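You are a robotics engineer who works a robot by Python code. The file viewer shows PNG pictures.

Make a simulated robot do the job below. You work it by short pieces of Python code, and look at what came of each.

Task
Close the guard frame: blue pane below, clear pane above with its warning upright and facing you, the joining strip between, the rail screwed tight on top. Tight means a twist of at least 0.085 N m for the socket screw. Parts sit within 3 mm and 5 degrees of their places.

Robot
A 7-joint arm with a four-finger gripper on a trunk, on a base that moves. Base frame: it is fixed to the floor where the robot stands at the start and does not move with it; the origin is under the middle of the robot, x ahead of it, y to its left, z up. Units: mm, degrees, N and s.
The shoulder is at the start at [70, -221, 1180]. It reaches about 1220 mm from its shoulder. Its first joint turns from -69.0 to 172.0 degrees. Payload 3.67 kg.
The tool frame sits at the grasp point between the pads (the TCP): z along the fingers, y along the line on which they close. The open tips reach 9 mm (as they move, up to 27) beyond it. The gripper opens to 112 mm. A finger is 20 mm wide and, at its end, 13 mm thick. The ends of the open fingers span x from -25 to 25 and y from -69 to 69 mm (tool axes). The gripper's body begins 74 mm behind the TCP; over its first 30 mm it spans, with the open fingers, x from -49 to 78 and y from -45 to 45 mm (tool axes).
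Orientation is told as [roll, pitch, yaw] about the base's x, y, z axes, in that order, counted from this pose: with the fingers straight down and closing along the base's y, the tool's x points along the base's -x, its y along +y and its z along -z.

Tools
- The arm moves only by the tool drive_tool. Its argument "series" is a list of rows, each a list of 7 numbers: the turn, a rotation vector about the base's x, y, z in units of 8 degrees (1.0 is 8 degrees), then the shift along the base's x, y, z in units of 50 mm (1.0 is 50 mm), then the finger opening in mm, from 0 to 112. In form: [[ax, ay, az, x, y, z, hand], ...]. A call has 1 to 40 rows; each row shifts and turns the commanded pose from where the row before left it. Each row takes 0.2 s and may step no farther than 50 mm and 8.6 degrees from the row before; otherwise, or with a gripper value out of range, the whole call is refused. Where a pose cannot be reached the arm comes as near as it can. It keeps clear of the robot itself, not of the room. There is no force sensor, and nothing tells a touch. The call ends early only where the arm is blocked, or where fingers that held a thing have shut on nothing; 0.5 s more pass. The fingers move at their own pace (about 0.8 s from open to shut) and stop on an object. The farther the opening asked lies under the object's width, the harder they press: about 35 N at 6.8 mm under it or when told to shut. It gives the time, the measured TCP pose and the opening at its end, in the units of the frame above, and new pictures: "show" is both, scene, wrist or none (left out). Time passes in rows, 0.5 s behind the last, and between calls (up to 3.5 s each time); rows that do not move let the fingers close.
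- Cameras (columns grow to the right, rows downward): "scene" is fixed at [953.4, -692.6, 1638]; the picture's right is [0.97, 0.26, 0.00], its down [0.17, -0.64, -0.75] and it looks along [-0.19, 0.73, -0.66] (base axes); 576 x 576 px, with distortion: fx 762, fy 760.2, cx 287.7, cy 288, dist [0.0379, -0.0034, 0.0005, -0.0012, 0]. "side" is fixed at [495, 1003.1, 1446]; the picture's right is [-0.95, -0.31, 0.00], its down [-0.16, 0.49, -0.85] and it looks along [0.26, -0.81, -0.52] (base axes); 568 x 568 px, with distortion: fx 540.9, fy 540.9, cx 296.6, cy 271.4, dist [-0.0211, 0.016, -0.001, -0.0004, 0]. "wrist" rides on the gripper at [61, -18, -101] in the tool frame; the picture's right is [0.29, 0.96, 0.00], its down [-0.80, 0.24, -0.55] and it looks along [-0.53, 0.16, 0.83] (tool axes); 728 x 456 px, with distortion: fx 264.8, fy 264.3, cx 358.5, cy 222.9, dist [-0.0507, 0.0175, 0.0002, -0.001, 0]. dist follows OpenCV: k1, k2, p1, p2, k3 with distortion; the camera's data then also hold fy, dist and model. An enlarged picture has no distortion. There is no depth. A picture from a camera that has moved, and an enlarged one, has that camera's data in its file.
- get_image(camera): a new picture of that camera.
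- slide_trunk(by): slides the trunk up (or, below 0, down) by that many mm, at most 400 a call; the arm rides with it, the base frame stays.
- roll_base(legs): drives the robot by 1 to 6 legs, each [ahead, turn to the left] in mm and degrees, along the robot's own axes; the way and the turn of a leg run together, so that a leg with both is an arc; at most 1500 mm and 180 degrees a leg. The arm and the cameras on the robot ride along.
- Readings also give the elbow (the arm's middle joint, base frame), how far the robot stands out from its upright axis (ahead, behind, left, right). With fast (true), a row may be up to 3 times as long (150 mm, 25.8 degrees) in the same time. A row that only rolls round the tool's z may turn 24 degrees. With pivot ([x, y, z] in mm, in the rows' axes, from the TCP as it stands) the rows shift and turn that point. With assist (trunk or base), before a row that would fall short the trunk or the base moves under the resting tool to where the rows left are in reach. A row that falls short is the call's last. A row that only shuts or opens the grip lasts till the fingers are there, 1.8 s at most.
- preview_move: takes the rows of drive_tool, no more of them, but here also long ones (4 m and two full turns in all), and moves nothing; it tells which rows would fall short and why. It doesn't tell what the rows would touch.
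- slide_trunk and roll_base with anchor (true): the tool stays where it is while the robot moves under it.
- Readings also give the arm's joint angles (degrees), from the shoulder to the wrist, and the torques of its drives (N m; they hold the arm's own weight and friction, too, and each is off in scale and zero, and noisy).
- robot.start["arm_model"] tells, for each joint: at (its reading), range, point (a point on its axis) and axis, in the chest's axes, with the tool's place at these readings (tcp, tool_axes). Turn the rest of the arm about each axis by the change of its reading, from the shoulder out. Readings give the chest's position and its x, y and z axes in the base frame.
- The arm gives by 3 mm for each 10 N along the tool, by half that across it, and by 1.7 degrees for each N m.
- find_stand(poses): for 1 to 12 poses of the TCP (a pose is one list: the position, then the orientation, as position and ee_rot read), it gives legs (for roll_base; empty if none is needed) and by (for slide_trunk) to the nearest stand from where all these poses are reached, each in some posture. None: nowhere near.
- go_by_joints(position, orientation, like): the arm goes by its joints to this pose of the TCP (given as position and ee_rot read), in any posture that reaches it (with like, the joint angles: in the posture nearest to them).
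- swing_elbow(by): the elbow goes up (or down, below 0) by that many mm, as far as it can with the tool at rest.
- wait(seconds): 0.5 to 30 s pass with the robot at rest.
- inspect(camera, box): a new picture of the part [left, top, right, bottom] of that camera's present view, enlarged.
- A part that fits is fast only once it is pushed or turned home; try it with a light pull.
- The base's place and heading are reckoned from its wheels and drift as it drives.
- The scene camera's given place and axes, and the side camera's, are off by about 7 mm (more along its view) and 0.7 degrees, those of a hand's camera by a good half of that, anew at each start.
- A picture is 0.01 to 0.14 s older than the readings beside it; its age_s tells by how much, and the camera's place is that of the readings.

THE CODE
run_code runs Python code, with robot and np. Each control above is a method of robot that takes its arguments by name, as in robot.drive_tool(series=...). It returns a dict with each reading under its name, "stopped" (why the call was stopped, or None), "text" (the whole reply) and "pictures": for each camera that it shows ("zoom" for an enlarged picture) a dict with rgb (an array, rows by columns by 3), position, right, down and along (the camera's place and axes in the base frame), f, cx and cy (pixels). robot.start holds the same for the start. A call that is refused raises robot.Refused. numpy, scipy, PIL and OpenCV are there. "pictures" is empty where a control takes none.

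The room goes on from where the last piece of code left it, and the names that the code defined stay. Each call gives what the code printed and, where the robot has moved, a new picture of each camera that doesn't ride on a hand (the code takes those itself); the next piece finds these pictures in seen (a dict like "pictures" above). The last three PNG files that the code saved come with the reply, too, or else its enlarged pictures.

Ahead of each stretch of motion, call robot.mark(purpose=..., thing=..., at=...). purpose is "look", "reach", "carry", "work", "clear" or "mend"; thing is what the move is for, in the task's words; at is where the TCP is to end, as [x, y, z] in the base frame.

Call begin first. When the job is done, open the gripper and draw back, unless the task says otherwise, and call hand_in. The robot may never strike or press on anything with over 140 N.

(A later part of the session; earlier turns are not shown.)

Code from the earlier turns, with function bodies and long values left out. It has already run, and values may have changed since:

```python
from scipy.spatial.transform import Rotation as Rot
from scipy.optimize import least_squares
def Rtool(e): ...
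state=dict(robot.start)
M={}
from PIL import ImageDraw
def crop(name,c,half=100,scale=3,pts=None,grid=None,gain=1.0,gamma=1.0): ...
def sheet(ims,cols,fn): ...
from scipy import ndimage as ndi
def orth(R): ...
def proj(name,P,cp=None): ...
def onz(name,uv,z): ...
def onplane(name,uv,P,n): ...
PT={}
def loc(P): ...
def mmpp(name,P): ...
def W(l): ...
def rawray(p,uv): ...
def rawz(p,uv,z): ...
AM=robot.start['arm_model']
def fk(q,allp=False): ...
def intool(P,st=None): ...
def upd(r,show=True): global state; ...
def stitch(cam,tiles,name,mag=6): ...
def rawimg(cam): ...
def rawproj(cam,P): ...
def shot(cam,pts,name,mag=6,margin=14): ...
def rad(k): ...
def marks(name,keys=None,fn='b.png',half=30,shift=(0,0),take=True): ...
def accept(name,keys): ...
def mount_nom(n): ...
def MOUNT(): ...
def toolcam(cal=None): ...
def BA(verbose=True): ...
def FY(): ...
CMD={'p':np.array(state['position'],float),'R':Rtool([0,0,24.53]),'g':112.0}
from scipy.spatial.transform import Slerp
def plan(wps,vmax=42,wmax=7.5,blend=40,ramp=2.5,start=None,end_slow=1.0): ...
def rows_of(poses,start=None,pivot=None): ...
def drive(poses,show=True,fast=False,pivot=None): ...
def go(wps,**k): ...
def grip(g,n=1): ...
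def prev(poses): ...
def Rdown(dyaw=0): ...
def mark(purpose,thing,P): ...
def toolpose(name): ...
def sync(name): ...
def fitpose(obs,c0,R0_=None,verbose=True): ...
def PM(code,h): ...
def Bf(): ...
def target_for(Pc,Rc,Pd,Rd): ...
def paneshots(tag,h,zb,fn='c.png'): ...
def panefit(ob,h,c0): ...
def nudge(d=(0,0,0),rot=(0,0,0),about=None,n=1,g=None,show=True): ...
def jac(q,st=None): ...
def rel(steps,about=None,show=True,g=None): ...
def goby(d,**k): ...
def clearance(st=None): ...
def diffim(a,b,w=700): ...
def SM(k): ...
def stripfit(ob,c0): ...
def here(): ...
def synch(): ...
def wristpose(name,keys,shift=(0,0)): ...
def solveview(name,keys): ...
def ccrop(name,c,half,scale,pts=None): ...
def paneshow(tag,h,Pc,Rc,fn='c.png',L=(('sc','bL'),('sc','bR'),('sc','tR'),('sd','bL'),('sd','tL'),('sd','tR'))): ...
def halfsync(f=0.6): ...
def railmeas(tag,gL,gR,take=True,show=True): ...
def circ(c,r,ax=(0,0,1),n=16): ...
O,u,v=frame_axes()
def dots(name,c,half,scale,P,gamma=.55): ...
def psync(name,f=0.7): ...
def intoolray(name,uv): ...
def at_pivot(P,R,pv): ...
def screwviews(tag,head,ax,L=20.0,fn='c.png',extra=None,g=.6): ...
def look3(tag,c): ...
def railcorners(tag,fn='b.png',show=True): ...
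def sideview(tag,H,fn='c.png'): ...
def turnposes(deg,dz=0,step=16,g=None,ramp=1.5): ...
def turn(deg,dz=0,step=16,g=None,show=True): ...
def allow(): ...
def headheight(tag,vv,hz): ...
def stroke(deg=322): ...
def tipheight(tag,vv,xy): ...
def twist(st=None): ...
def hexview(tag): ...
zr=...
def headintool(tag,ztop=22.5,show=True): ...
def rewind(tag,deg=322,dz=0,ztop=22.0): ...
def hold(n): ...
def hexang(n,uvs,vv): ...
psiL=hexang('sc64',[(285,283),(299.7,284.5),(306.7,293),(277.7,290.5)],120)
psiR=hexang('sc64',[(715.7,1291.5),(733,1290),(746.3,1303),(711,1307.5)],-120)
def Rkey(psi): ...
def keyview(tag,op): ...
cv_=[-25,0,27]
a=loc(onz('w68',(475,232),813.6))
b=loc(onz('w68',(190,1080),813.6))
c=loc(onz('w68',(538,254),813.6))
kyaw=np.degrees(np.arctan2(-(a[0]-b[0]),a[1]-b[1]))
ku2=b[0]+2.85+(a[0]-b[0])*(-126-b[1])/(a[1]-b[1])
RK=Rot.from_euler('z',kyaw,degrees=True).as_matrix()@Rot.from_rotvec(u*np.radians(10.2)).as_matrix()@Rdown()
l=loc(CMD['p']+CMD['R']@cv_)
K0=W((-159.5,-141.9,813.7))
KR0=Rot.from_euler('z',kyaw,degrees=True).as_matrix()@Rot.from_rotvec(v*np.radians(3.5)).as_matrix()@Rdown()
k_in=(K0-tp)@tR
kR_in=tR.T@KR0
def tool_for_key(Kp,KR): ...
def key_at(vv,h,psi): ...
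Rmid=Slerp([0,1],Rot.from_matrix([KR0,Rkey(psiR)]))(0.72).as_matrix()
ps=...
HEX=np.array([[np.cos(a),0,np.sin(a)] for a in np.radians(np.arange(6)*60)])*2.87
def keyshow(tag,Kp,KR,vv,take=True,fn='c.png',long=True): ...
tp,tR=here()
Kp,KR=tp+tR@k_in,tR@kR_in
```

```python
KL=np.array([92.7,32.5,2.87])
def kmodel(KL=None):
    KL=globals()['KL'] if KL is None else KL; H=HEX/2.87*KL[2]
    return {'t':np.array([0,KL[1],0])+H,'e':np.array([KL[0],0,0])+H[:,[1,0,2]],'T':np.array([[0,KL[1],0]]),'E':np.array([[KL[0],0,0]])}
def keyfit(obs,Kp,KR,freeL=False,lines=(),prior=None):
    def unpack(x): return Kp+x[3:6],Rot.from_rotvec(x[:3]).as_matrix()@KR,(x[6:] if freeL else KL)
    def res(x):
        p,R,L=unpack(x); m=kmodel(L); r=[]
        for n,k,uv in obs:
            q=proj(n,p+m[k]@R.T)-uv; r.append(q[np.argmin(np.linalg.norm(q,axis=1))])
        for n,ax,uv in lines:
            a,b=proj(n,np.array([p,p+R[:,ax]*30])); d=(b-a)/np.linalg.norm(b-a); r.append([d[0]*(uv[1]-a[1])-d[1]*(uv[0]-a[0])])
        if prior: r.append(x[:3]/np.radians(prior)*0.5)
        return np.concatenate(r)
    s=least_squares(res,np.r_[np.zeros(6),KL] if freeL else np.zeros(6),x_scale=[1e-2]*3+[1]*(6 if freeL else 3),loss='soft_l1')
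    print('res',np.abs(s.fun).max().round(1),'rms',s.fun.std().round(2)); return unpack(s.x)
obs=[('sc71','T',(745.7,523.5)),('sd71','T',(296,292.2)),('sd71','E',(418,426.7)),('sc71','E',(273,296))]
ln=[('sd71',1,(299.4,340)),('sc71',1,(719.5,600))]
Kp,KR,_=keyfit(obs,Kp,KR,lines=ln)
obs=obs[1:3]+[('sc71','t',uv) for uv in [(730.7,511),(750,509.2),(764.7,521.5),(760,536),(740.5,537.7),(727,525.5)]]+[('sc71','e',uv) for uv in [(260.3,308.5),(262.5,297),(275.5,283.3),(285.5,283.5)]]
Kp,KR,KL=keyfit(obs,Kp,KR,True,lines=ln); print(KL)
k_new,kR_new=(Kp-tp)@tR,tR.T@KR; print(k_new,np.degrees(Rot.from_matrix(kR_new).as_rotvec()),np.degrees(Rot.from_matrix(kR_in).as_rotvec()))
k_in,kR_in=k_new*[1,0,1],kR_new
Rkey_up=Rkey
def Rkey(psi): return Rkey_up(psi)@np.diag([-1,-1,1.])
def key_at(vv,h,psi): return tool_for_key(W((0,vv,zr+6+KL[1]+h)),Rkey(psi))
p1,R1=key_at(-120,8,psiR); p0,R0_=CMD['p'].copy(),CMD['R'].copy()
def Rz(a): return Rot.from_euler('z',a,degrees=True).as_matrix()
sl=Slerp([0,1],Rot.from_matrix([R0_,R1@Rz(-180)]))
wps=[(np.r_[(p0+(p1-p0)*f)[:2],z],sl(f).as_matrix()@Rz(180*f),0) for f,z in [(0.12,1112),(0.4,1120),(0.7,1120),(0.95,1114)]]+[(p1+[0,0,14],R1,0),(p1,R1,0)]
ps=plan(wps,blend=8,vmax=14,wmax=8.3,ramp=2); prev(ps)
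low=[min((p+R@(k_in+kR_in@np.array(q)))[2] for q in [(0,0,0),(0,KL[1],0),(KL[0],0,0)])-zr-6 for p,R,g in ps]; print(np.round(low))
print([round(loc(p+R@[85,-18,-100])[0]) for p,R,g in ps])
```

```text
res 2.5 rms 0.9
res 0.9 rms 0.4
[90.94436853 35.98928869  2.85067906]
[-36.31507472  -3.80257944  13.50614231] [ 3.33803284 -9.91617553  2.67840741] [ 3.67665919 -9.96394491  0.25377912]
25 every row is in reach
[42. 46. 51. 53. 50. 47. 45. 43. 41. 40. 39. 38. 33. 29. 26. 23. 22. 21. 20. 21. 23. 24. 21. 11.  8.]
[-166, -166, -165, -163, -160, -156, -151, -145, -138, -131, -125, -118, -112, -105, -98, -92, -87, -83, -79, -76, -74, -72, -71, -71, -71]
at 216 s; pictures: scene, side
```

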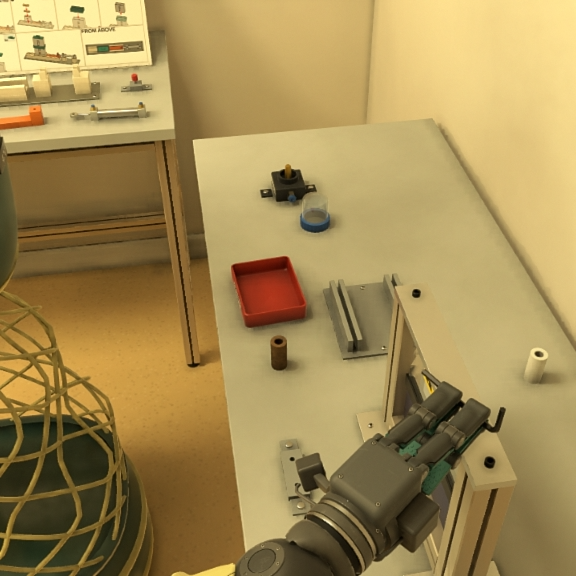

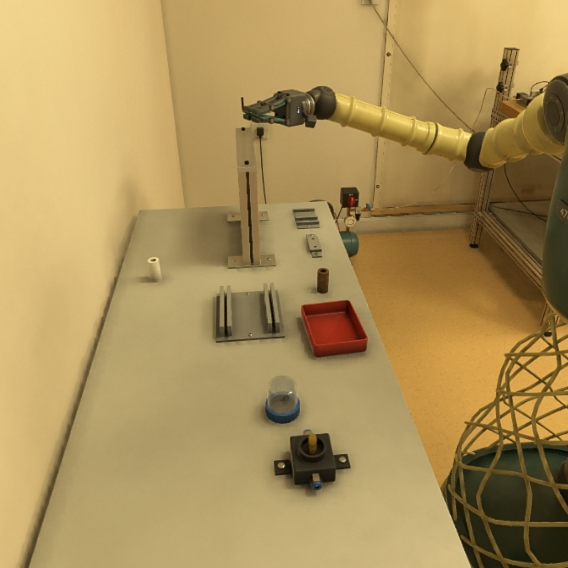

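```python
KL=np.array([92.3,32.4,2.85])
Kp,KR,_=keyfit(obs,Kp,KR,lines=ln)
k_new,kR_new=(Kp-tp)@tR,tR.T@KR; print(k_new,np.degrees(Rot.from_matrix(kR_new).as_rotvec()))
w_=Rot.from_matrix(kR_new).as_rotvec(); w_[2]=np.radians(0.25)
k_in,kR_in=k_new*[1,0,1],Rot.from_rotvec(w_).as_matrix()
halfsync(0.5)
p1,R1=key_at(-120,7,psiR); p0,R0_=CMD['p'].copy(),CMD['R'].copy()
sl=Slerp([0,1],Rot.from_matrix([R0_,R1@Rz(-180)]))
wps=[(np.r_[(p0+(p1-p0)*f)[:2],z],sl(f).as_matrix()@Rz(180*f),0) for f,z in [(0.3,1105),(0.65,1118),(0.95,1110)]]+[(p1+[0,0,14],R1,0),(p1,R1,0)]
ps=plan(wps,blend=8,vmax=10,wmax=8.3,ramp=2)
low=[min((p+R@(k_in+kR_in@np.array(q)))[2] for q in [(0,0,0),(0,KL[1],0),(KL[0],0,0)])-zr-6 for p,R,g in ps]; print(np.round(low))
mark('mend','hex key',p1); drive(ps); print(allow())
def keyshow(tag,Kp,KR,vv,take=True,fn='c.png'):
    m=kmodel(); tip=Kp+KR@m['T'][0]; end=Kp+KR@m['E'][0]
    if take: shot('scene',[tip,end],'sc'+tag); shot('side',[tip,end],'sd'+tag)
    P=np.r_[Kp+m['t']@KR.T,Kp+(m['t']-[0,20,0])@KR.T,Kp+m['e']@KR.T,[W((0,vv,zr+6))]]; c=tip-KR[:,1]*12
    sheet([dots('sc'+tag,proj('sc'+tag,c),(60,100),3,P),dots('sd'+tag,proj('sd'+tag,c),(30,50),6,P),dots('sc'+tag,proj('sc'+tag,end),(36,60),5,P),dots('sd'+tag,proj('sd'+tag,end),(30,50),6,P)],4,fn)
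tp,tR=here(); Kp,KR=tp+tR@k_in,tR@kR_in; print(loc(Kp+KR@[0,KL[1],0])-[0,-120,zr+6])
keyshow('72',Kp,KR,-120)
```

```text
res 11.3 rms 2.83
[-36.85777008  -0.6992545   13.48088871] [  4.27073617 -10.43469418   1.6233324 ]
err [ 1.56 -0.33  1.21] [-0.14  0.14  0.09]
[40. 39. 37. 35. 33. 32. 31. 30. 29. 29. 29. 30. 28. 26. 25. 24. 22. 21. 20. 21. 22. 25. 23. 17.  9.  7.]
t 222.0 pos [1042.8, -249.2, 1083.5] loc [  -2.7 -156.3 1083.5] rot [-85.7, 0.7, 132.2] grip 5.9 stopped None
  q [131.5, 102.8, 47.3, 109.2, 138.6, 9.7, 31.5] tau [17.02, -27.01, 28.63, 5.56, 0.36, -0.82, -0.07] elbow [459.0, -631.0, 1104.0]
  read-cmd [-1.7  2.3 -2.4] [-0.1   0.01  0.08]
[160.0, -230.0]
[-0.36808393  2.40798713  5.9031454 ]
at 222 s; pictures: scene, side, c.png
```

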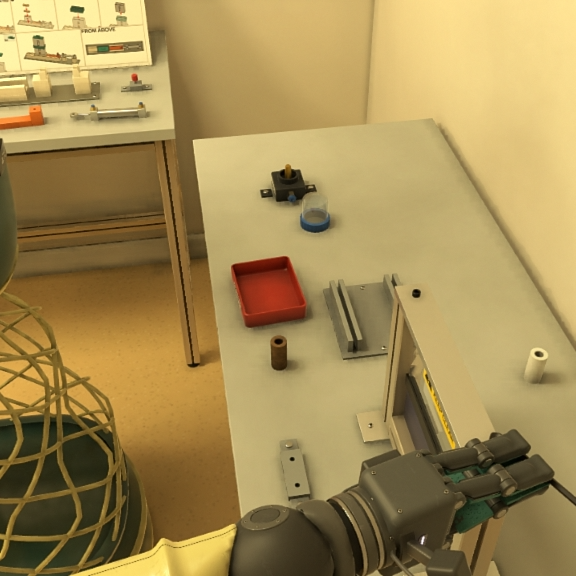

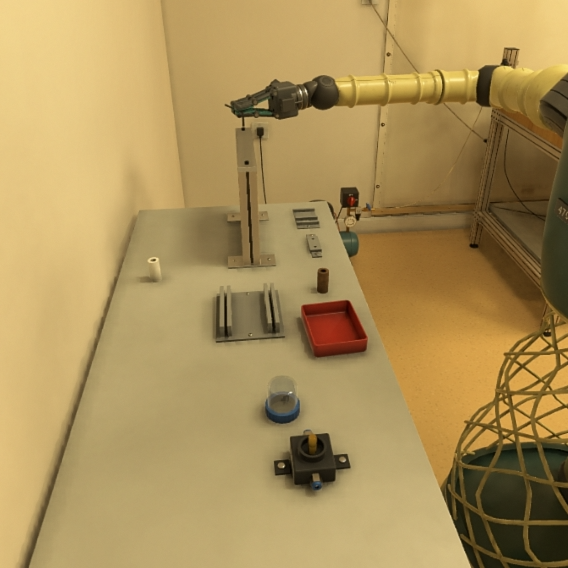

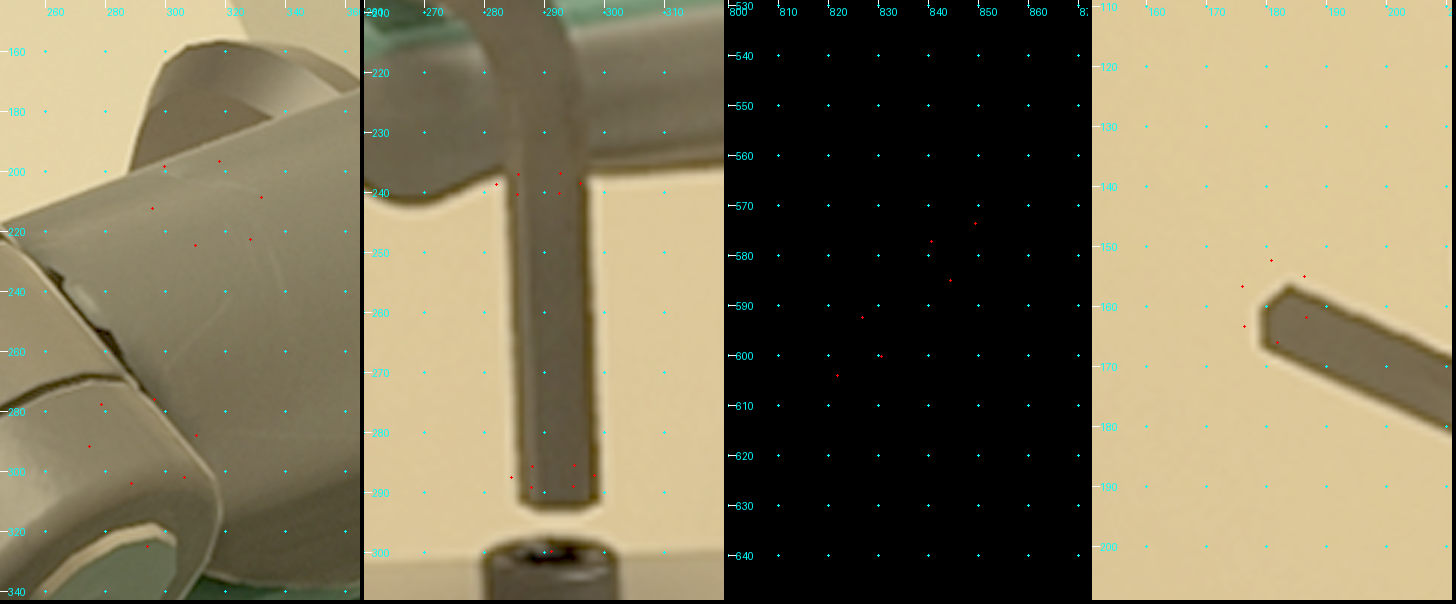

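```python
KS=np.array([92.0,33.0,2.87,7.0])   # long, short, hex radius, bend radius
def ksections(S):
    L1,L2,r,rb=S; C=[];T=[]
    for y in np.linspace(L2,rb,14): C.append((0,y,0)); T.append((0,-1,0))
    for a in np.linspace(0,np.pi/2,13)[1:-1]: C.append((rb-rb*np.cos(a),rb-rb*np.sin(a),0)); T.append((np.sin(a),-np.cos(a),0))
    for x in np.linspace(rb,L1,30): C.append((x,0,0)); T.append((1,0,0))
    C=np.array(C,float);T=np.array(T,float); N=np.c_[-T[:,1],T[:,0],0*T[:,0]]; a=np.radians(np.arange(6)*60)
    return C,T,C[:,None]+r*(np.cos(a)[None,:,None]*N[:,None]+np.sin(a)[None,:,None]*np.array([0,0,1.]))
def kedges(n,Kp,KR,S,rng,cp=None):
    C,T,V=ksections(S); g=M[n]['rgb'].astype(np.float32).mean(2); out=[]
    c=proj(n,Kp+C@KR.T,cp); t=proj(n,Kp+(C+T*.1)@KR.T,cp)-c; t/=np.linalg.norm(t,axis=1)[:,None]; vv=proj(n,Kp+V@KR.T,cp); cand=[]
    for i in range(1,len(C)-1):
        for s in (1,-1):
            nn=s*np.array([-t[i,1],t[i,0]]); j=int(np.argmax(vv[i]@nn)); cand.append((i,j,j,nn))
    for i,i2 in ((0,3),(len(C)-1,len(C)-4)):
        pts=np.r_[vv[i],vv[i2]]
        for j in range(6):
            k=(j+1)%6; d=vv[i,k]-vv[i,j]; nn=np.array([-d[1],d[0]])/np.linalg.norm(d); mid=(vv[i,j]+vv[i,k])/2
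            for s in (1,-1):
                if ((pts-mid)@(s*nn)).max()<1e-6 and np.linalg.norm(d)>2.5: cand+= [(i,j,k,s*nn)]*3
    ss=np.arange(-rng-3,rng+3.01,0.25)
    for i,j,k,nn in cand:
        q=(vv[i,j]+vv[i,k])/2; P=q+ss[:,None]*nn
        if P.min()<3 or P[:,0].max()>g.shape[1]-4 or P[:,1].max()>g.shape[0]-4: continue
        pr=ndi.map_coordinates(g,[P[:,1],P[:,0]],order=1); gr=ndi.gaussian_filter1d(pr,3,order=1); m=12+int(np.argmax(gr[12:-12]))
        if pr.min()>0 and 12<m<len(ss)-13 and pr[m+11]>105 and pr[m-11]<0.55*pr[m+11]: out.append((i,j,k,nn,P[m]))
    return out
def ksil(groups,S,freeS=False,rngs=(7,4,2.5,2)):
    """groups: list of [views, Kp, KR]"""
    groups=[list(g) for g in groups]; S=S.copy()
    for rng in rngs:
        E=[{n:kedges(n,g[1],g[2],S,rng*(2 if M[n]['cam']!='side' else 1)) for n in g[0]} for g in groups]
        def res(x):
            SS=x[-4:] if freeS else S; V=ksections(SS)[2]; r=[]
            for gi,g in enumerate(groups):
                y=x[6*gi:6*gi+6]; p=g[1]+y[3:]; R=Rot.from_rotvec(y[:3]).as_matrix()@g[2]
                for n,e in E[gi].items():
                    if e: r.append(((proj(n,p+np.array([(V[a[0],a[1]]+V[a[0],a[2]])/2 for a in e])@R.T)-np.array([a[4] for a in e]))*np.array([a[3] for a in e])).sum(1))
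                r.append(y/np.array([.05]*3+[5]*3))
            return np.concatenate(r)
        x0=np.zeros(6*len(groups)); sc=np.tile([1e-2]*3+[1]*3,len(groups))
        s=least_squares(res,np.r_[x0,S] if freeS else x0,x_scale=np.r_[sc,1,1,1,1] if freeS else sc,loss='soft_l1',f_scale=0.5)
        for gi,g in enumerate(groups): y=s.x[6*gi:6*gi+6]; g[1]=g[1]+y[3:]; g[2]=Rot.from_rotvec(y[:3]).as_matrix()@g[2]
        if freeS: S=s.x[-4:]
    print('edges',[{n:len(e) for n,e in d.items()} for d in E],'rms',s.fun.std().round(2)); return groups,S,E
def kreport(Kp,KR,vv,psi):
    tip=loc(Kp+KR@[0,KS[1],0])-[0,vv,zr+6]; w=np.degrees(Rot.from_matrix(KR@Rkey(psi).T).as_rotvec()@Bf()); print('tip',tip.round(2),'rot',w.round(2)); return tip,w
Kp1,KR1,_=keyfit(obs[:2]+[('sc71','T',(745.7,523.5)),('sc71','E',(273,296))],*[(lambda a,b:(a+b@k_in,b@kR_in))(M['sc71']['tcp'],Rtool(M['sc71']['rot']))][0],lines=ln)
G_,KS,E=ksil([[['sc71','sd71'],Kp1,KR1],[['sc72','sd72'],Kp-[0,0,1.2],KR]],KS,True); print(KS); KL=KS[:3].copy()
Kp,KR=G_[1][1:]; kreport(Kp,KR,-120,psiR); print((Kp-tp)@tR,np.degrees(Rot.from_matrix(tR.T@KR).as_rotvec()))
def kdraw(n,c,half,sc,e):
    im=crop(n,c,half,sc,gamma=.6); d=ImageDraw.Draw(im)
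    for a in e:
        X,Y=(a[4][0]-round(c[0]-half[0]))*sc,(a[4][1]-round(c[1]-half[1]))*sc; d.ellipse([X-1,Y-1,X+1,Y+1],fill=(255,0,0))
    return im
sheet([kdraw('sc72',proj('sc72',Kp),(60,60),3,E[1]['sc72']),kdraw('sd72',proj('sd72',Kp)+[-45,25],(90,90),2,E[1]['sd72']),dots('sc72',proj('sc72',Kp),60,3,(Kp+ksections(KS)[2][8:27]@KR.T).reshape(-1,3))],3,'c.png')
```

```text
res 2.1 rms 0.71
edges [{'sc71': 77, 'sd71': 47}, {'sc72': 12, 'sd72': 59}] rms 0.43
[92.20460895 32.99651589  2.89362929  8.03762538]
tip [-0.57  4.7   4.77] rot [ 1.08 -1.34  0.08]
[-38.76760689   0.55138566  13.163222  ] [  5.76547282 -10.33328761   0.73085095]
at 222 s; pictures: c.png
```

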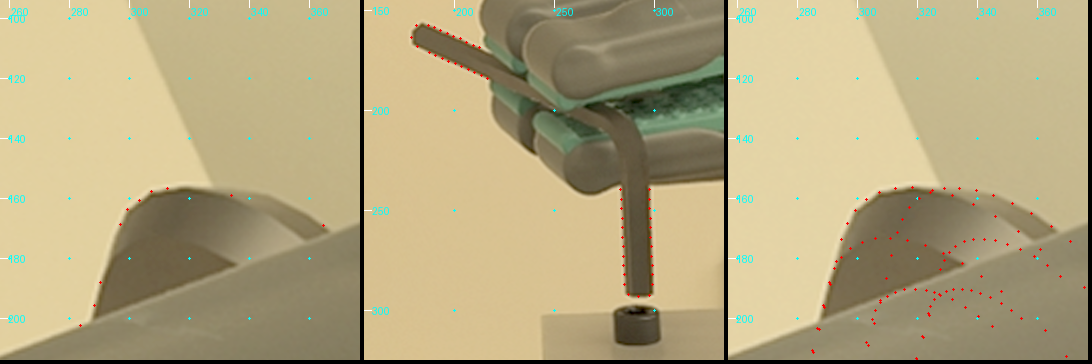

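```python
def kmeasure(tag,Kp,KR,vv,psi,show=True):
    pts=[Kp+KR@[0,20,0],Kp+KR@[KS[0]-10,0,0]]; shot('scene',pts,'sc'+tag); shot('side',pts,'sd'+tag)
    G_,_,E=ksil([[['sc'+tag,'sd'+tag],Kp,KR]],KS); Kp,KR=G_[0][1:]; tip,w=kreport(Kp,KR,vv,psi)
    tp,tR=here(); print('in tool',((Kp-tp)@tR).round(1),np.degrees(Rot.from_matrix(tR.T@KR).as_rotvec()).round(1))
    V=ksections(KS)[2]; t=Kp+KR@[0,KS[1],0]
    if show: sheet([dots('sc'+tag,proj('sc'+tag,Kp),60,2.5,(Kp+V[8:27]@KR.T).reshape(-1,3)),kdraw('sd'+tag,proj('sd'+tag,Kp)+[-35,25],(100,100),1.5,E[0]['sd'+tag]),dots('sd'+tag,proj('sd'+tag,W((0,vv,zr+7))),20,7.5,Kp+V[0]@KR.T)],3,'c.png')
    return Kp,KR,tip,w
def kmove(steps):
    global Kp,KR
    p0,R0_=CMD['p'].copy(),CMD['R'].copy(); r=rel(steps,about=Kp+KR@[0,KS[1],0]+(CMD['p']-TPK[0]))
    D=CMD['R']@R0_.T; t=Kp+KR@[0,KS[1],0]; d=Bf()@np.sum([s[:3] for s in steps],0)
    Kp=t+d+D@(Kp-t); KR=D@KR; TPK[0]=t+d+D@(TPK[0]-t); return r
TPK=[tp.copy()]
tip,w=kreport(Kp,KR,-120,psiR); tot=np.r_[-tip[:2]*0.85,1.3-tip[2],-w*1.1]
kmove([tuple(tot*f) for f in (0.35,0.4,0.25)])
Kp,KR,tip,w=kmeasure('73',Kp,KR,-120,psiR)
```

```text
tip [-0.57  4.7   4.77] rot [ 1.08 -1.34  0.08]
t 223.0 pos [1045.8, -253.3, 1082.5] loc [  -1.7 -161.3 1082.5] rot [-84.0, 0.9, 132.0] grip 5.9 stopped None
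  q [126.6, 101.7, 51.4, 108.8, 135.7, 9.7, 35.1] tau [16.44, -24.8, 29.44, 4.79, 0.18, -0.88, -0.02] elbow [461.6, -632.9, 1115.9]
  read-cmd [-1.3  0.6 -0.8] [ 0.31  0.31 -0.07]
edges [{'sc73': 24, 'sd73': 49}] rms 0.13
tip [0.26 0.61 2.09] rot [ 0.06  0.67 -0.44]
in tool [-38.3   2.2  13.5] [  5.3 -10.2   0.8]
at 223 s; pictures: scene, side, c.png
```

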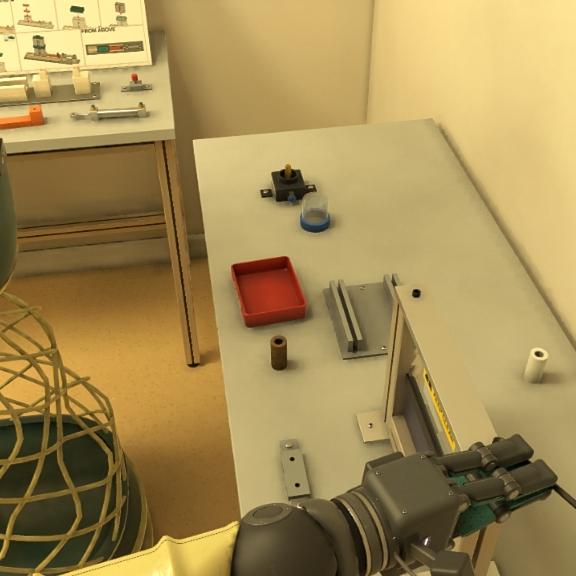

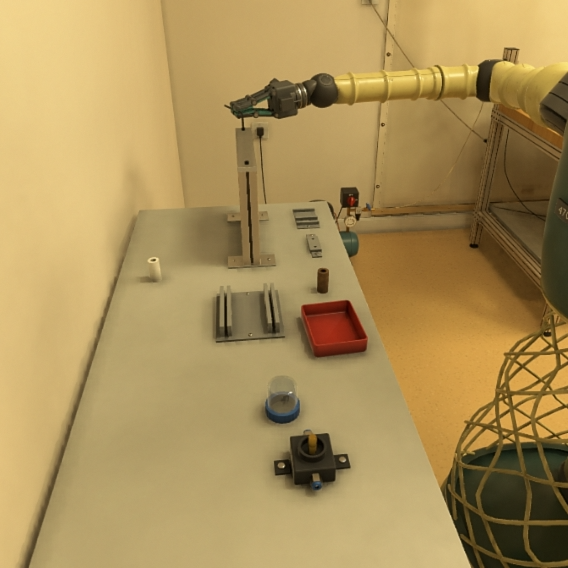

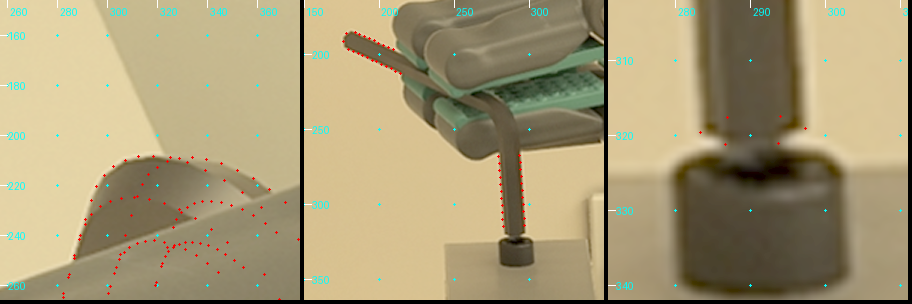

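```python
mark('work','hex key',CMD['p']-[0,0,5])
kmove([(-0.17,-0.35,-0.7,0,-0.2,0.2),(-0.1,-0.3,-0.9,0,-0.1,0.1),(0,0,-0.9),(0,0,-0.7)])
Kp,KR,tip,w=kmeasure('74',Kp,KR,-120,psiR)
```

```text
t 224.0 pos [1047.1, -254.3, 1079.8] loc [  -1.  -162.8 1079.8] rot [-84.2, 0.9, 132.5] grip 5.9 stopped None
  q [129.0, 102.1, 49.3, 108.4, 137.1, 10.6, 33.3] tau [15.29, -25.63, 28.36, 4.61, 0.01, -0.75, -0.05] elbow [460.2, -631.9, 1108.1]
  read-cmd [-0.   0.3 -0.3] [0.32 0.44 0.13]
edges [{'sc74': 24, 'sd74': 47}] rms 0.16
tip [-0.28 -0.55 -0.47] rot [ 0.1   0.51 -0.  ]
in tool [-39.    0.7  13.1] [  5.5 -10.2   0.7]
at 224 s; pictures: scene, side, c.png
```

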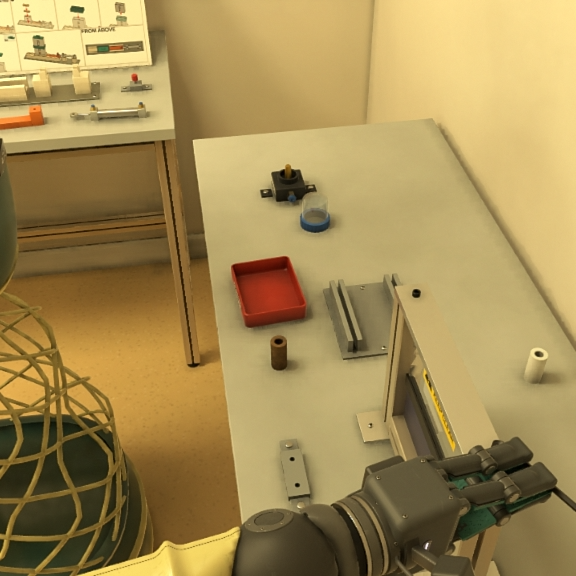

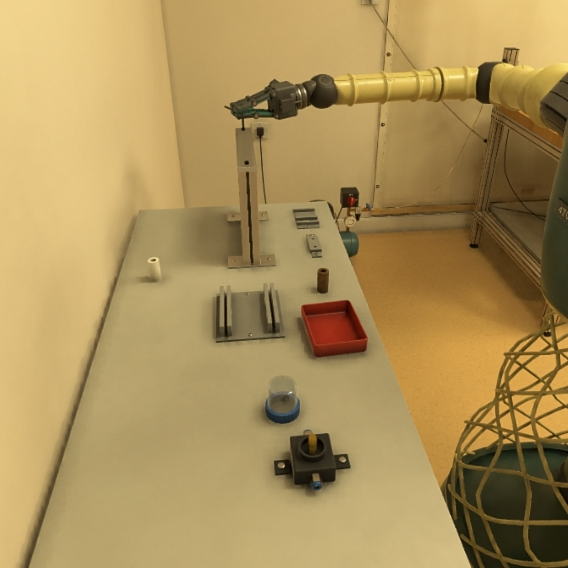

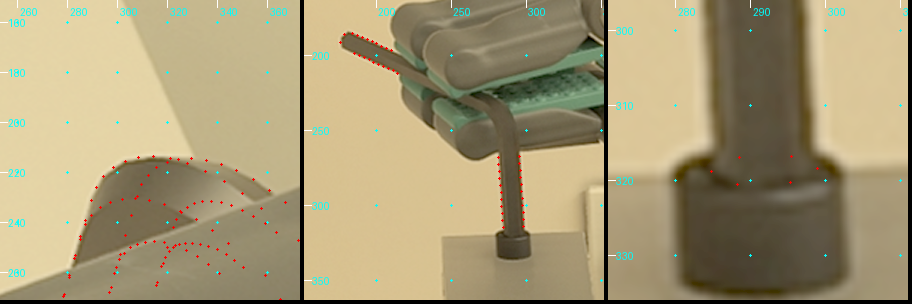

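```python
kmove([(0.1,0.2,-0.4),(0.08,0.15,-0.7),(0,0,-0.8)])
Kp,KR,tip,w=kmeasure('75',Kp,KR,-120,psiR)
```

```text
t 225.4 pos [1046.3, -253.6, 1078.1] loc [  -1.4 -161.8 1078.1] rot [-84.1, 0.9, 132.4] grip 5.9 stopped None
  q [130.6, 102.3, 47.6, 107.9, 138.1, 11.1, 32.0] tau [16.94, -26.53, 29.3, 3.58, 0.01, -1.01, -0.08] elbow [462.5, -630.9, 1108.7]
  read-cmd [-0.9  0.6 -0.1] [0.25 0.51 0.03]
edges [{'sc75': 29, 'sd75': 48}] rms 0.38
tip [ 0.22  0.02 -3.09] rot [0.58 0.19 0.19]
in tool [-38.9   1.1  13.2] [  5.9 -10.2   1. ]
at 225 s; pictures: scene, side, c.png
```

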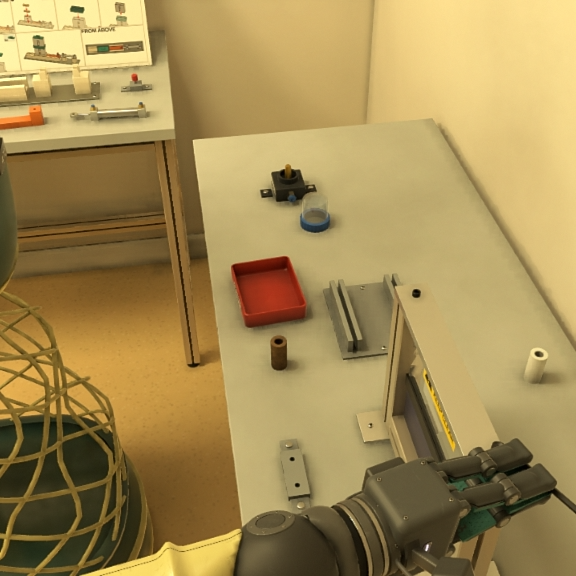

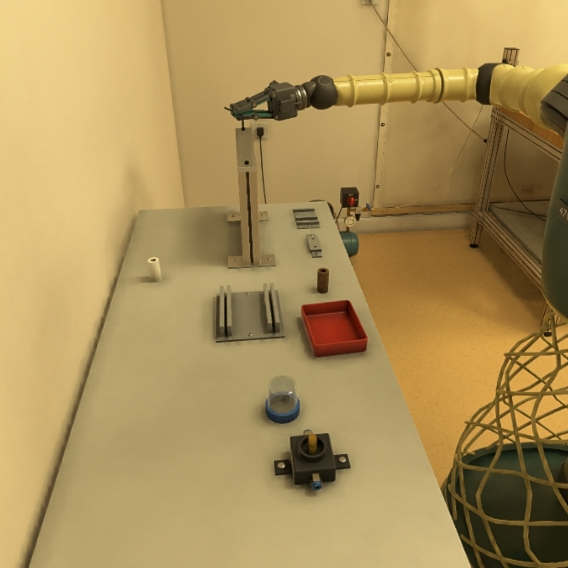

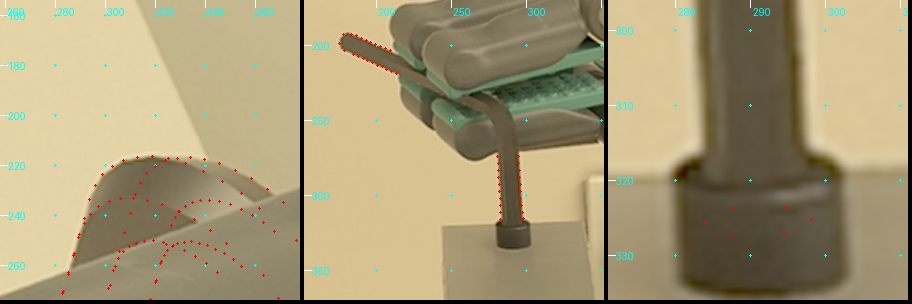

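```python
kmove([(0,0,-0.15,0,0,-1.5),(0,0,-0.15,0,0,-2.2),(0,0,0,0,0,-2.0),(0,0,0,0,0,-1.3)])
Kp,KR,tip,w=kmeasure('76',Kp,KR,-120,psiR)
```

```text
t 226.8 pos [1041.5, -255.8, 1076.9] loc [  -6.7 -161.7 1076.9] rot [-84.1, 1.2, 125.6] grip 6.5 stopped None
  q [97.5, 100.0, 74.4, 111.8, 130.7, -1.8, 44.0] tau [14.3, -5.17, 27.34, 2.32, -0.3, -0.81, -0.11] elbow [456.4, -638.4, 1162.8]
  read-cmd [-1.   0.1 -1. ] [0.06 0.3  0.23]
edges [{'sc76': 40, 'sd76': 49}] rms 0.16
tip [ 0.27  0.18 -3.  ] rot [ 1.13 -1.83 -6.75]
in tool [-39.    1.4  13.1] [  7.9 -10.2   1.1]
at 227 s; pictures: scene, side, c.png
```

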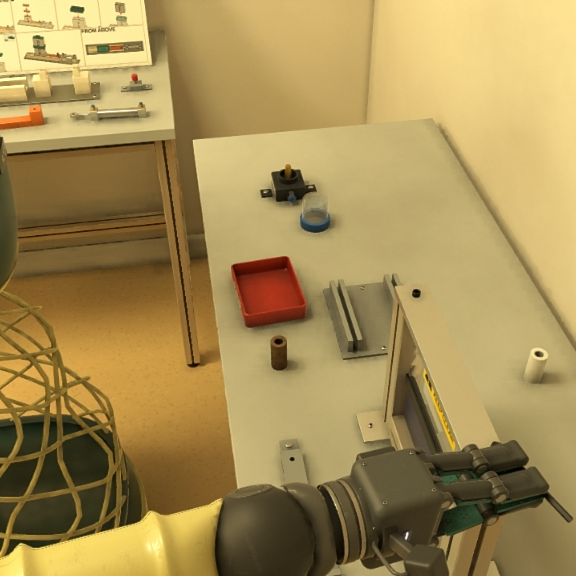

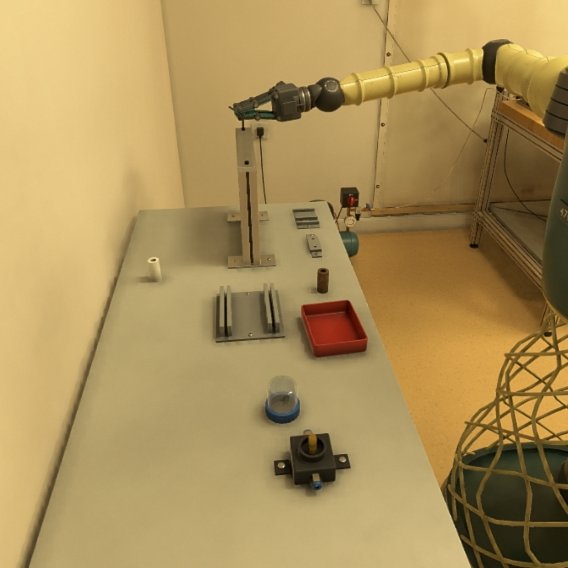

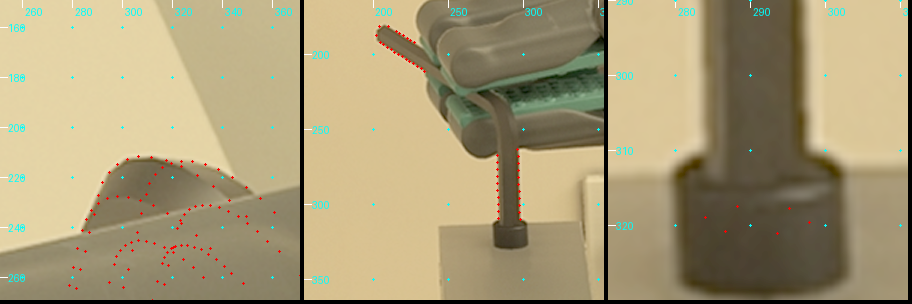

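```python
kmove([(0.1,0.03,0.05,0,0,-a) for a in (0.7,1.2,1.2,1.2,0.7)])
Kp,KR,tip,w=kmeasure('77',Kp,KR,-120,psiR)
```

```text
t 228.4 pos [1038.5, -255.4, 1077.3] loc [  -9.2 -160.1 1077.3] rot [-84.0, 1.2, 121.3] grip 6.1 stopped None
  q [72.3, 99.8, 96.0, 114.0, 143.5, -9.8, 34.5] tau [16.99, 13.65, 29.57, -0.31, -0.21, -1.61, -0.07] elbow [464.8, -637.4, 1201.3]
  read-cmd [-1.   1.  -0.9] [0.04 0.38 0.93]
edges [{'sc77': 36, 'sd77': 51}] rms 0.44
tip [ 0.24  0.19 -3.02] rot [  0.39  -0.31 -10.43]
in tool [-40.2   1.7  12.8] [  6.4 -11.    0.9]
at 228 s; pictures: scene, side, c.png
```

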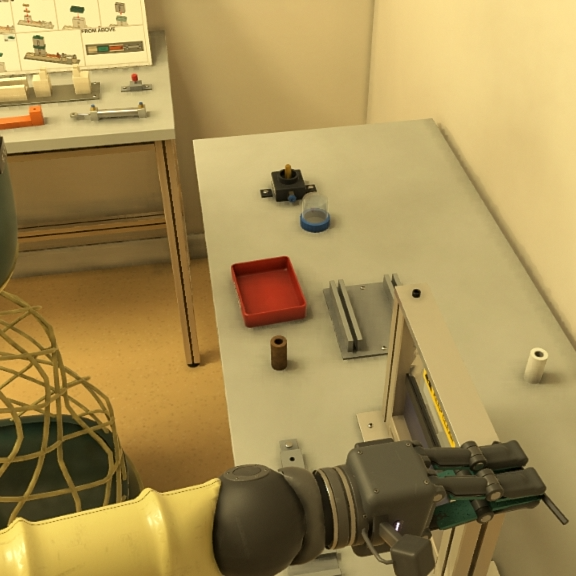

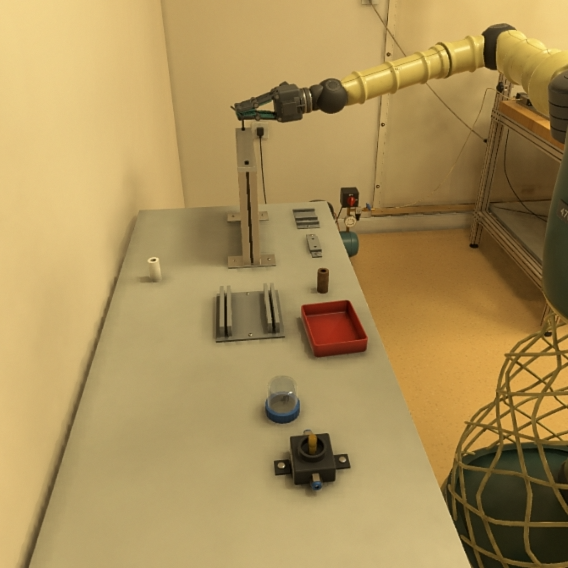

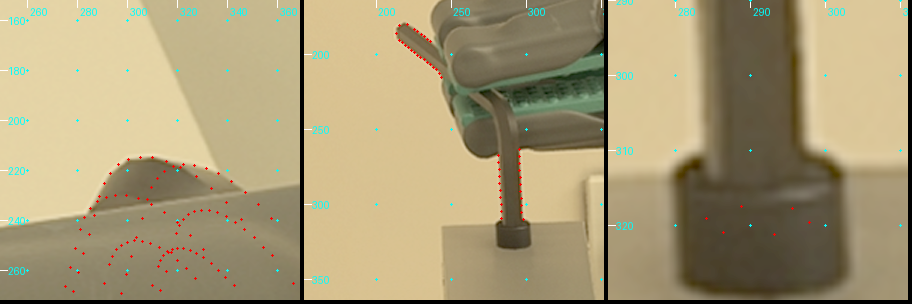

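```python
kmove([(0,0,0,0,0,1.2),(0,0,0.3,0,0,1.2),(0,0,1.5,0,0,0.6),(0,0,3),(0,0,4)])
Kp,KR,tip,w=kmeasure('78',Kp,KR,-120,psiR,show=False)
if tip[2]>3 and state['grip_width']>4.5:
    tp,tR=here(); k_in,kR_in=(Kp-tp)@tR,tR.T@KR; halfsync(0.9)
    p1,R1=key_at(120,5,psiL); mark('carry','hex key',p1-[0,0,8])
    ps=plan([(CMD['p']+[0,0,18],None,0),(p1+[0,0,19],R1,0),(p1,R1,0)],blend=16,vmax=26,ramp=2.5,end_slow=1.6)
    prev(ps); drive(ps)
    tp,tR=here(); TPK=[tp.copy()]
    Kp,KR,tip,w=kmeasure('79',tp+tR@k_in,tR@kR_in,120,psiL)
    shot('scene',[W((0,-120,zr+6))],'sc79r'); crop('sc79r',proj('sc79r',W((0,-120,zr+6))),36,7,gamma=.5).save('b.png')
```

```text
t 230.5 pos [1042.4, -254.8, 1087.0] loc [  -5.4 -161.2 1087. ] rot [-84.2, 0.9, 123.6] grip 6.1 stopped None
  q [75.9, 99.7, 94.1, 113.3, 138.4, -6.3, 39.3] tau [16.03, 10.07, 29.01, 2.48, -0.14, -0.97, -0.08] elbow [463.5, -636.4, 1198.2]
  read-cmd [0.9 1.1 0. ] [0.38 0.38 0.23]
edges [{'sc78': 32, 'sd78': 60}] rms 0.17
tip [ 1.07 -0.84  5.8 ] rot [ 0.86 -0.57 -8.08]
in tool [-38.2   1.4  11.5] [  6.5 -10.9   0.9]
err [1.76 1.15 0.05] [0.59 0.08 0.25]
14 would fall short: row 8, 9, 10, 11 (row 8: joint 3, 5 at its end (1 is at the shoulder); short by 19.0 mm and 1.0 degrees; another posture of the arm reaches the last pose; with assist the robot looks for a place from which the rows are in reach)
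t 232.8 pos [974.9, -129.8, 1104.3] loc [ -13.2  -19.4 1104.3] rot [-83.9, 1.6, 120.0] grip 6.1 stopped None
  q [20.6, 100.0, 146.6, 128.3, 164.3, -29.5, 19.1] tau [19.3, 33.58, 25.83, 1.87, -1.12, -0.5, 0.0] elbow [509.6, -614.1, 1257.9]
  read-cmd [ 40.2 -92.7  17.4] [ 0.11 -0.31  3.  ]
edges [{'sc79': 28, 'sd79': 57}] rms 0.22
tip [ -2.49 -99.74  22.95] rot [ 0.11 -0.6   2.91]
in tool [-39.4   1.1  12.3] [  6.8 -10.9   1.1]
at 233 s; pictures: scene, side, c.png, b.png
```

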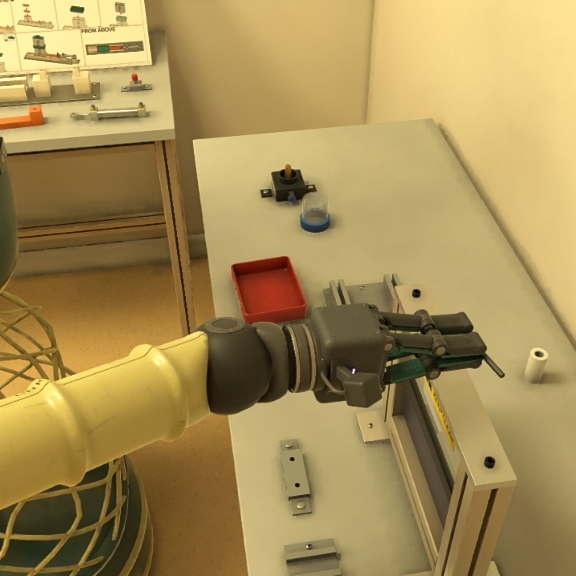

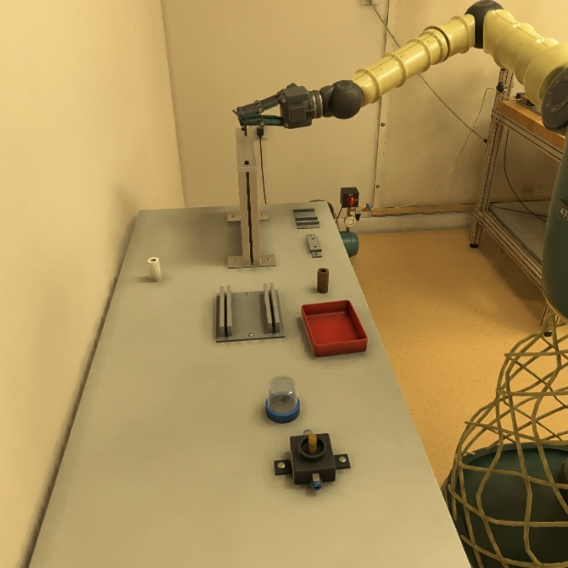

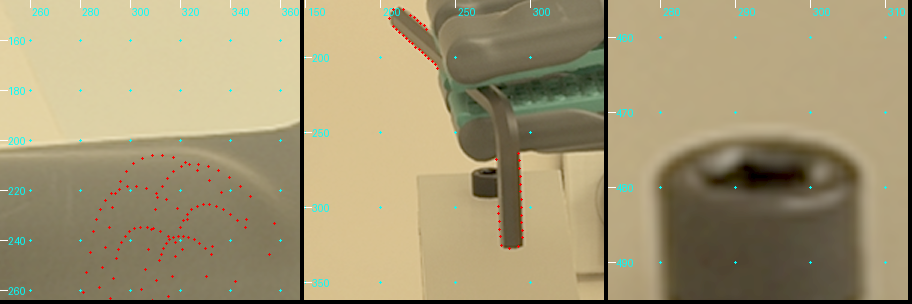

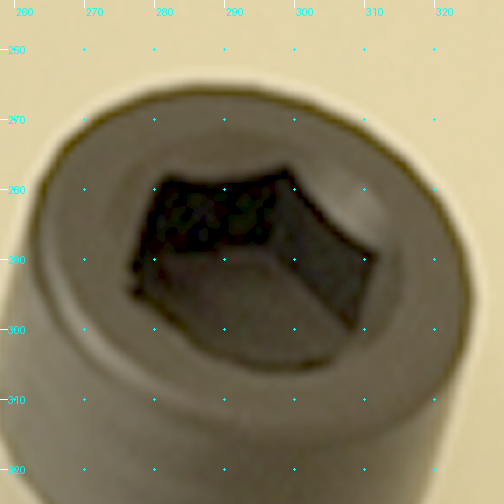

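```python
print(state['text'][:400])
def tochest(p,R,dz=0):
    A=np.array(state['chest axes']).T; return A.T@(p-np.array(state['chest position'])-[0,0,dz]),A.T@R
def ik(p,R,q0,ez,dz=0):
    pc,Rc_=tochest(p,R,dz)
    def res(q):
        P,Rt,pts,_=fk(q,True); return np.r_[P-pc,np.degrees(Rot.from_matrix(orth(Rt@Rc_.T)).as_rotvec())*5,(pts[3][2]+1180+dz-ez)*0.3]
    s=least_squares(res,q0); return s.x,np.abs(s.fun).max()
tp,tR=here(); p1,R1=key_at(120,0,psiL); p2,R2=key_at(120,-3,psiL-14)
for nm,(p,R) in {'now':(tp,tR),'L':(p1,R1),'L-14':(p2,R2)}.items():
    for ezs in ([1260,1320,1400,1480],[1200,1150,1100,1050,980]):
        q=np.array(state['joint angles'])
        for ez in ezs:
            q,e=ik(p,R,q,ez); print(nm,ez,q.round(),round(e,1))
```

```text
time: 232.8
position: [974.9, -129.8, 1104.3]
ee_rot: [-83.9, 1.6, 120.0]
grip_width: 6.1
joint angles: [20.6, 100.0, 146.6, 128.3, 164.3, -29.5, 19.1]
joint torques: [19.3, 33.58, 25.83, 1.87, -1.12, -0.5, 0.0]
elbow: [509.6, -614.1, 1257.9]
out of reach, approached as far as the arm can: row 8 (row 8: joint 3, 5 at its end (1 is at the shoulder); short by 16.0 mm and 1.0 degrees)
joints allow a 
now 1260 [ 19. 100. 148. 128. 164. -30.  20.] 0.0
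now 1320 [  5. 107. 158. 128. 155. -32.  34.] 0.0
now 1400 [ -5. 117. 161. 128. 146. -38.  51.] 0.0
now 1480 [-13. 129. 160. 128. 139. -46.  67.] 0.0
now 1200 [ 59.  95. 112. 128. 175. -28.   4.] 0.0
now 1150 [119.  96.  56. 128. 184. -28.  -9.] 0.0
now 1100 [147. 100.  32. 128. 193. -29. -22.] 0.0
now 1050 [159. 106.  23. 128. 201. -31. -34.] 0.0
now 980 [168. 114.  19. 128. 210. -35. -49.] 0.0
L 1260 [-33. 102. 198. 135. 168. -49.  17.] 0.0
L 1320 [-27. 109. 188. 135. 164. -51.  27.] 0.0
L 1400 [-25. 120. 181. 135. 160. -54.  41.] 0.0
L 1480 [-26. 133. 175. 135. 156. -60.  56.] 0.0
L 1200 [-58.  96. 226. 135. 173. -48.   7.] 0.0
L 1150 [-125.   95.  296.  135.  176.  -47.   -2.] 0.0
L 1100 [-160.   99.  334.  135.  180.  -47.  -10.] 0.0
L 1050 [-170.  104.  347.  135.  184.  -47.  -19.] 0.0
L 980 [-174.  113.  355.  135.  189.  -48.  -31.] 0.0
L-14 1260 [-51. 106. 215. 138. 175. -71.  16.] 0.0
L-14 1320 [-40. 113. 202. 138. 174. -71.  24.] 0.0
L-14 1400 [-34. 123. 191. 138. 174. -73.  36.] 0.0
L-14 1480 [-31. 136. 182. 138. 174. -74.  51.] 0.0
L-14 1200 [-74. 101. 241. 138. 175. -70.   8.] 0.0
L-14 1150 [-105.  100.  275.  138.  176.  -69.    1.] 0.0
L-14 1100 [-134.  102.  306.  138.  176.  -69.   -6.] 0.0
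L-14 1050 [-151.  106.  325.  138.  177.  -69.  -12.] 0.0
L-14 980 [-162.  114.  340.  138.  178.  -68.  -22.] 0.0
at 233 s; pictures: none, as the robot has not moved
```

```python
CMD['p'],CMD['R']=tp.copy(),tR.copy()
psiL2=psiL+60-3
k_in=np.array([-39.0,1.2,12.3]); kR_in=Rot.from_rotvec(np.radians([7.2,-10.9,1.0])).as_matrix()
p1,R1=key_at(120,5,psiL2); p2,R2=key_at(120,-3,psiL2-12)
for nm,(p,R) in {'L':(p1,R1),'L-12':(p2,R2)}.items():
    q=np.array([100,70,70,100,140,25,30.])
    for ez in [1200,1260,1320,1400]:
        q,e=ik(p,R,q,ez); print(nm,ez,q.round(),round(e,1))
ps=plan([(p1+[0,0,19],R1,0),(p1,R1,0)],blend=10,vmax=20,wmax=5,ramp=2,end_slow=1.3)
prev(ps+[(p1-[0,0,8],R1,0),(p2,R2,0)])
# body half width from the side picture taken over the frame
print([round(loc(onplane('sd14',uv,W((0,20,1030)),v))[0],1) for uv in [(178,300),(393,300)]],[round(loc(onplane('sd14',uv,W((0,-7,1030)),v))[0],1) for uv in [(192,130),(360,125)]])
p3,R3=key_at(120,-3,psiL2)
for q in [(33,39.5,-80),(-33,39.5,-80),(25,36,-74),(25,22,-18),(25,17,22),(33,39.5,-135)]: print(q,(loc(p3+R3@np.array(q))-[0,0,zr]).round())
```

```text
L 1200 [110.  81.  61. 107. 182.  35.  -9.] 0.0
L 1260 [136.  76.  29. 107. 198.  36. -23.] 0.0
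L 1320 [145.  69.  14. 107. 213.  40. -35.] 0.0
L 1400 [149.  58.   1. 107. 231.  48. -48.] 0.0
L-12 1200 [123.  85.  47. 114. 188.  19. -15.] 0.0
L-12 1260 [148.  78.  16. 114. 212.  22. -35.] 0.0
L-12 1320 [153.  71.   5. 114. 230.  27. -50.] 0.0
L-12 1400 [154.  59.  -3. 114. 247.  38. -62.] 0.0
17 would fall short: row 8, 9, 10, 11, 12, 13, 14, 15, 16, 17 (row 8: joint 5 at its end (1 is at the shoulder); short by 4.0 mm and 2.0 degrees; another posture of the arm reaches the last pose; with assist the robot looks for a place from which the rows are in reach)
[np.float64(40.1), np.float64(-40.7)] [np.float64(31.0), np.float64(-31.9)]
(33, 39.5, -80) [12. -0. 11.]
(-33, 39.5, -80) [-44.  34.  10.]
(25, 36, -74) [ 9. 10. 14.]
(25, 22, -18) [38. 59. 21.]
(25, 17, 22) [59. 93. 21.]
(33, 39.5, -135) [-16. -47.  18.]
at 233 s; pictures: scene, side
```

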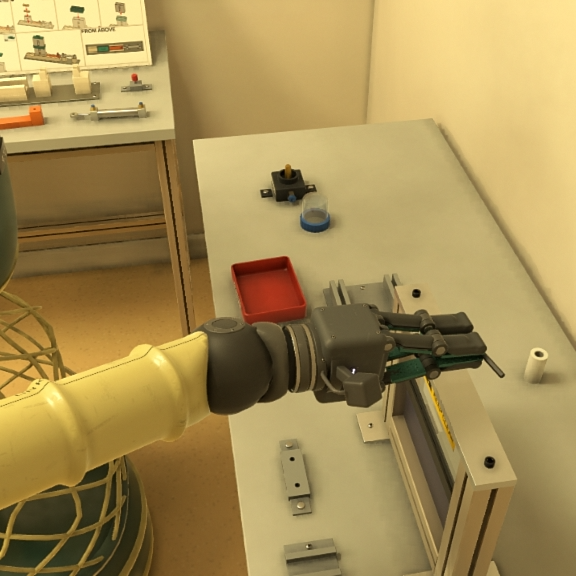

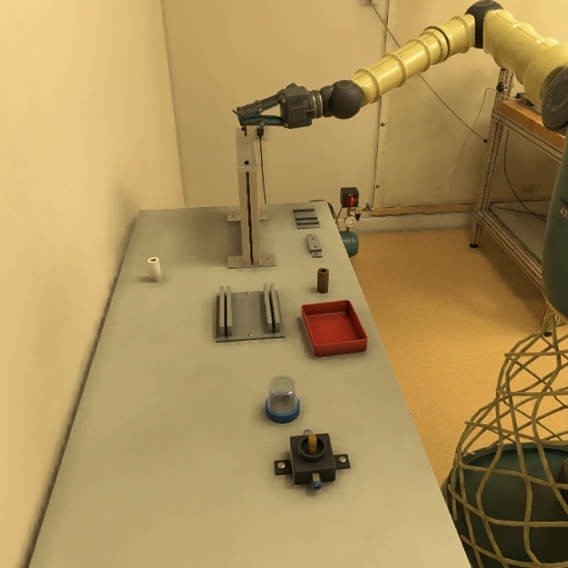

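```python
LIM=np.array(AM['range']); qn=np.array(state['joint angles']); rng_=np.random.default_rng(0)
def wrapq(q):
    q=q.copy()
    for i in range(7):
        c=LIM[i].mean(); q[i]=(q[i]-c+180)%360-180+c
    return q
def sols(p,R,ezs,dz=0):
    out=[]
    for ez in ezs:
        seen_=[]
        for q0 in ([140,80,20,115,150,30,20],[140,80,20,115,-30,30,-150],[140,80,20,115,150,-30,20],[140,80,20,115,-30,-30,150],[30,80,140,115,150,30,20],[30,80,140,115,150,-30,20],[30,80,140,115,-30,30,-150],[30,80,140,115,-30,-30,150]):
            q,e=ik(p,R,np.array(q0,float),ez,dz); q=wrapq(q); mg=np.minimum(q-LIM[:,0],LIM[:,1]-q).min()
            if e<0.5 and mg>0 and not any(np.abs(q-s).max()<2 for s in seen_): seen_.append(q); out.append((ez,q,mg))
    return out
for psi in (psiL-5,psiL+55):
    for ez,q,mg in sols(*key_at(120,0,psi),[1000,1060,1120,1160,1250,1350,1450,1550]): print(round(psi),ez,q.round(),'margin',round(mg),'dist',np.abs(q-qn).max().round())
```

```text
8 1250 [ 139.   78.   27.  136.   -7.   56. -167.] margin 5 dist 186.0
8 1350 [ 151.   66.    9.  136.  -12.   58. -151.] margin 8 dist 176.0
8 1450 [ 153.   52.   -0.  136.  -16.   62. -133.] margin 8 dist 180.0
8 1550 [151.  31.  -9. 136. 161. -69.  70.] margin 3 dist 156.0
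8 1550 [ 151.   31.   -9.  136.  -19.   69. -110.] margin 8 dist 183.0
68 1120 [ 45.  81. 132. 108. 161.  34.   8.] margin 3 dist 63.0
68 1120 [  45.   81.  132.  108.  -19.  -34. -172.] margin 0 dist 191.0
68 1250 [ 135.   78.   30.  108. -163.   33.  -22.] margin 1 dist 327.0
68 1250 [135.  78.  30. 108.  17. -33. 158.] margin 14 dist 147.0
68 1350 [ 148.   65.    7.  108. -137.   40.  -43.] margin 22 dist 301.0
68 1350 [148.  65.   7. 108.  43. -40. 137.] margin 22 dist 139.0
68 1450 [ 148.   49.   -6.  108. -116.   55.  -57.] margin 22 dist 280.0
68 1450 [148.  49.  -6. 108.  64. -55. 123.] margin 22 dist 153.0
at 233 s; pictures: none, as the robot has not moved
```

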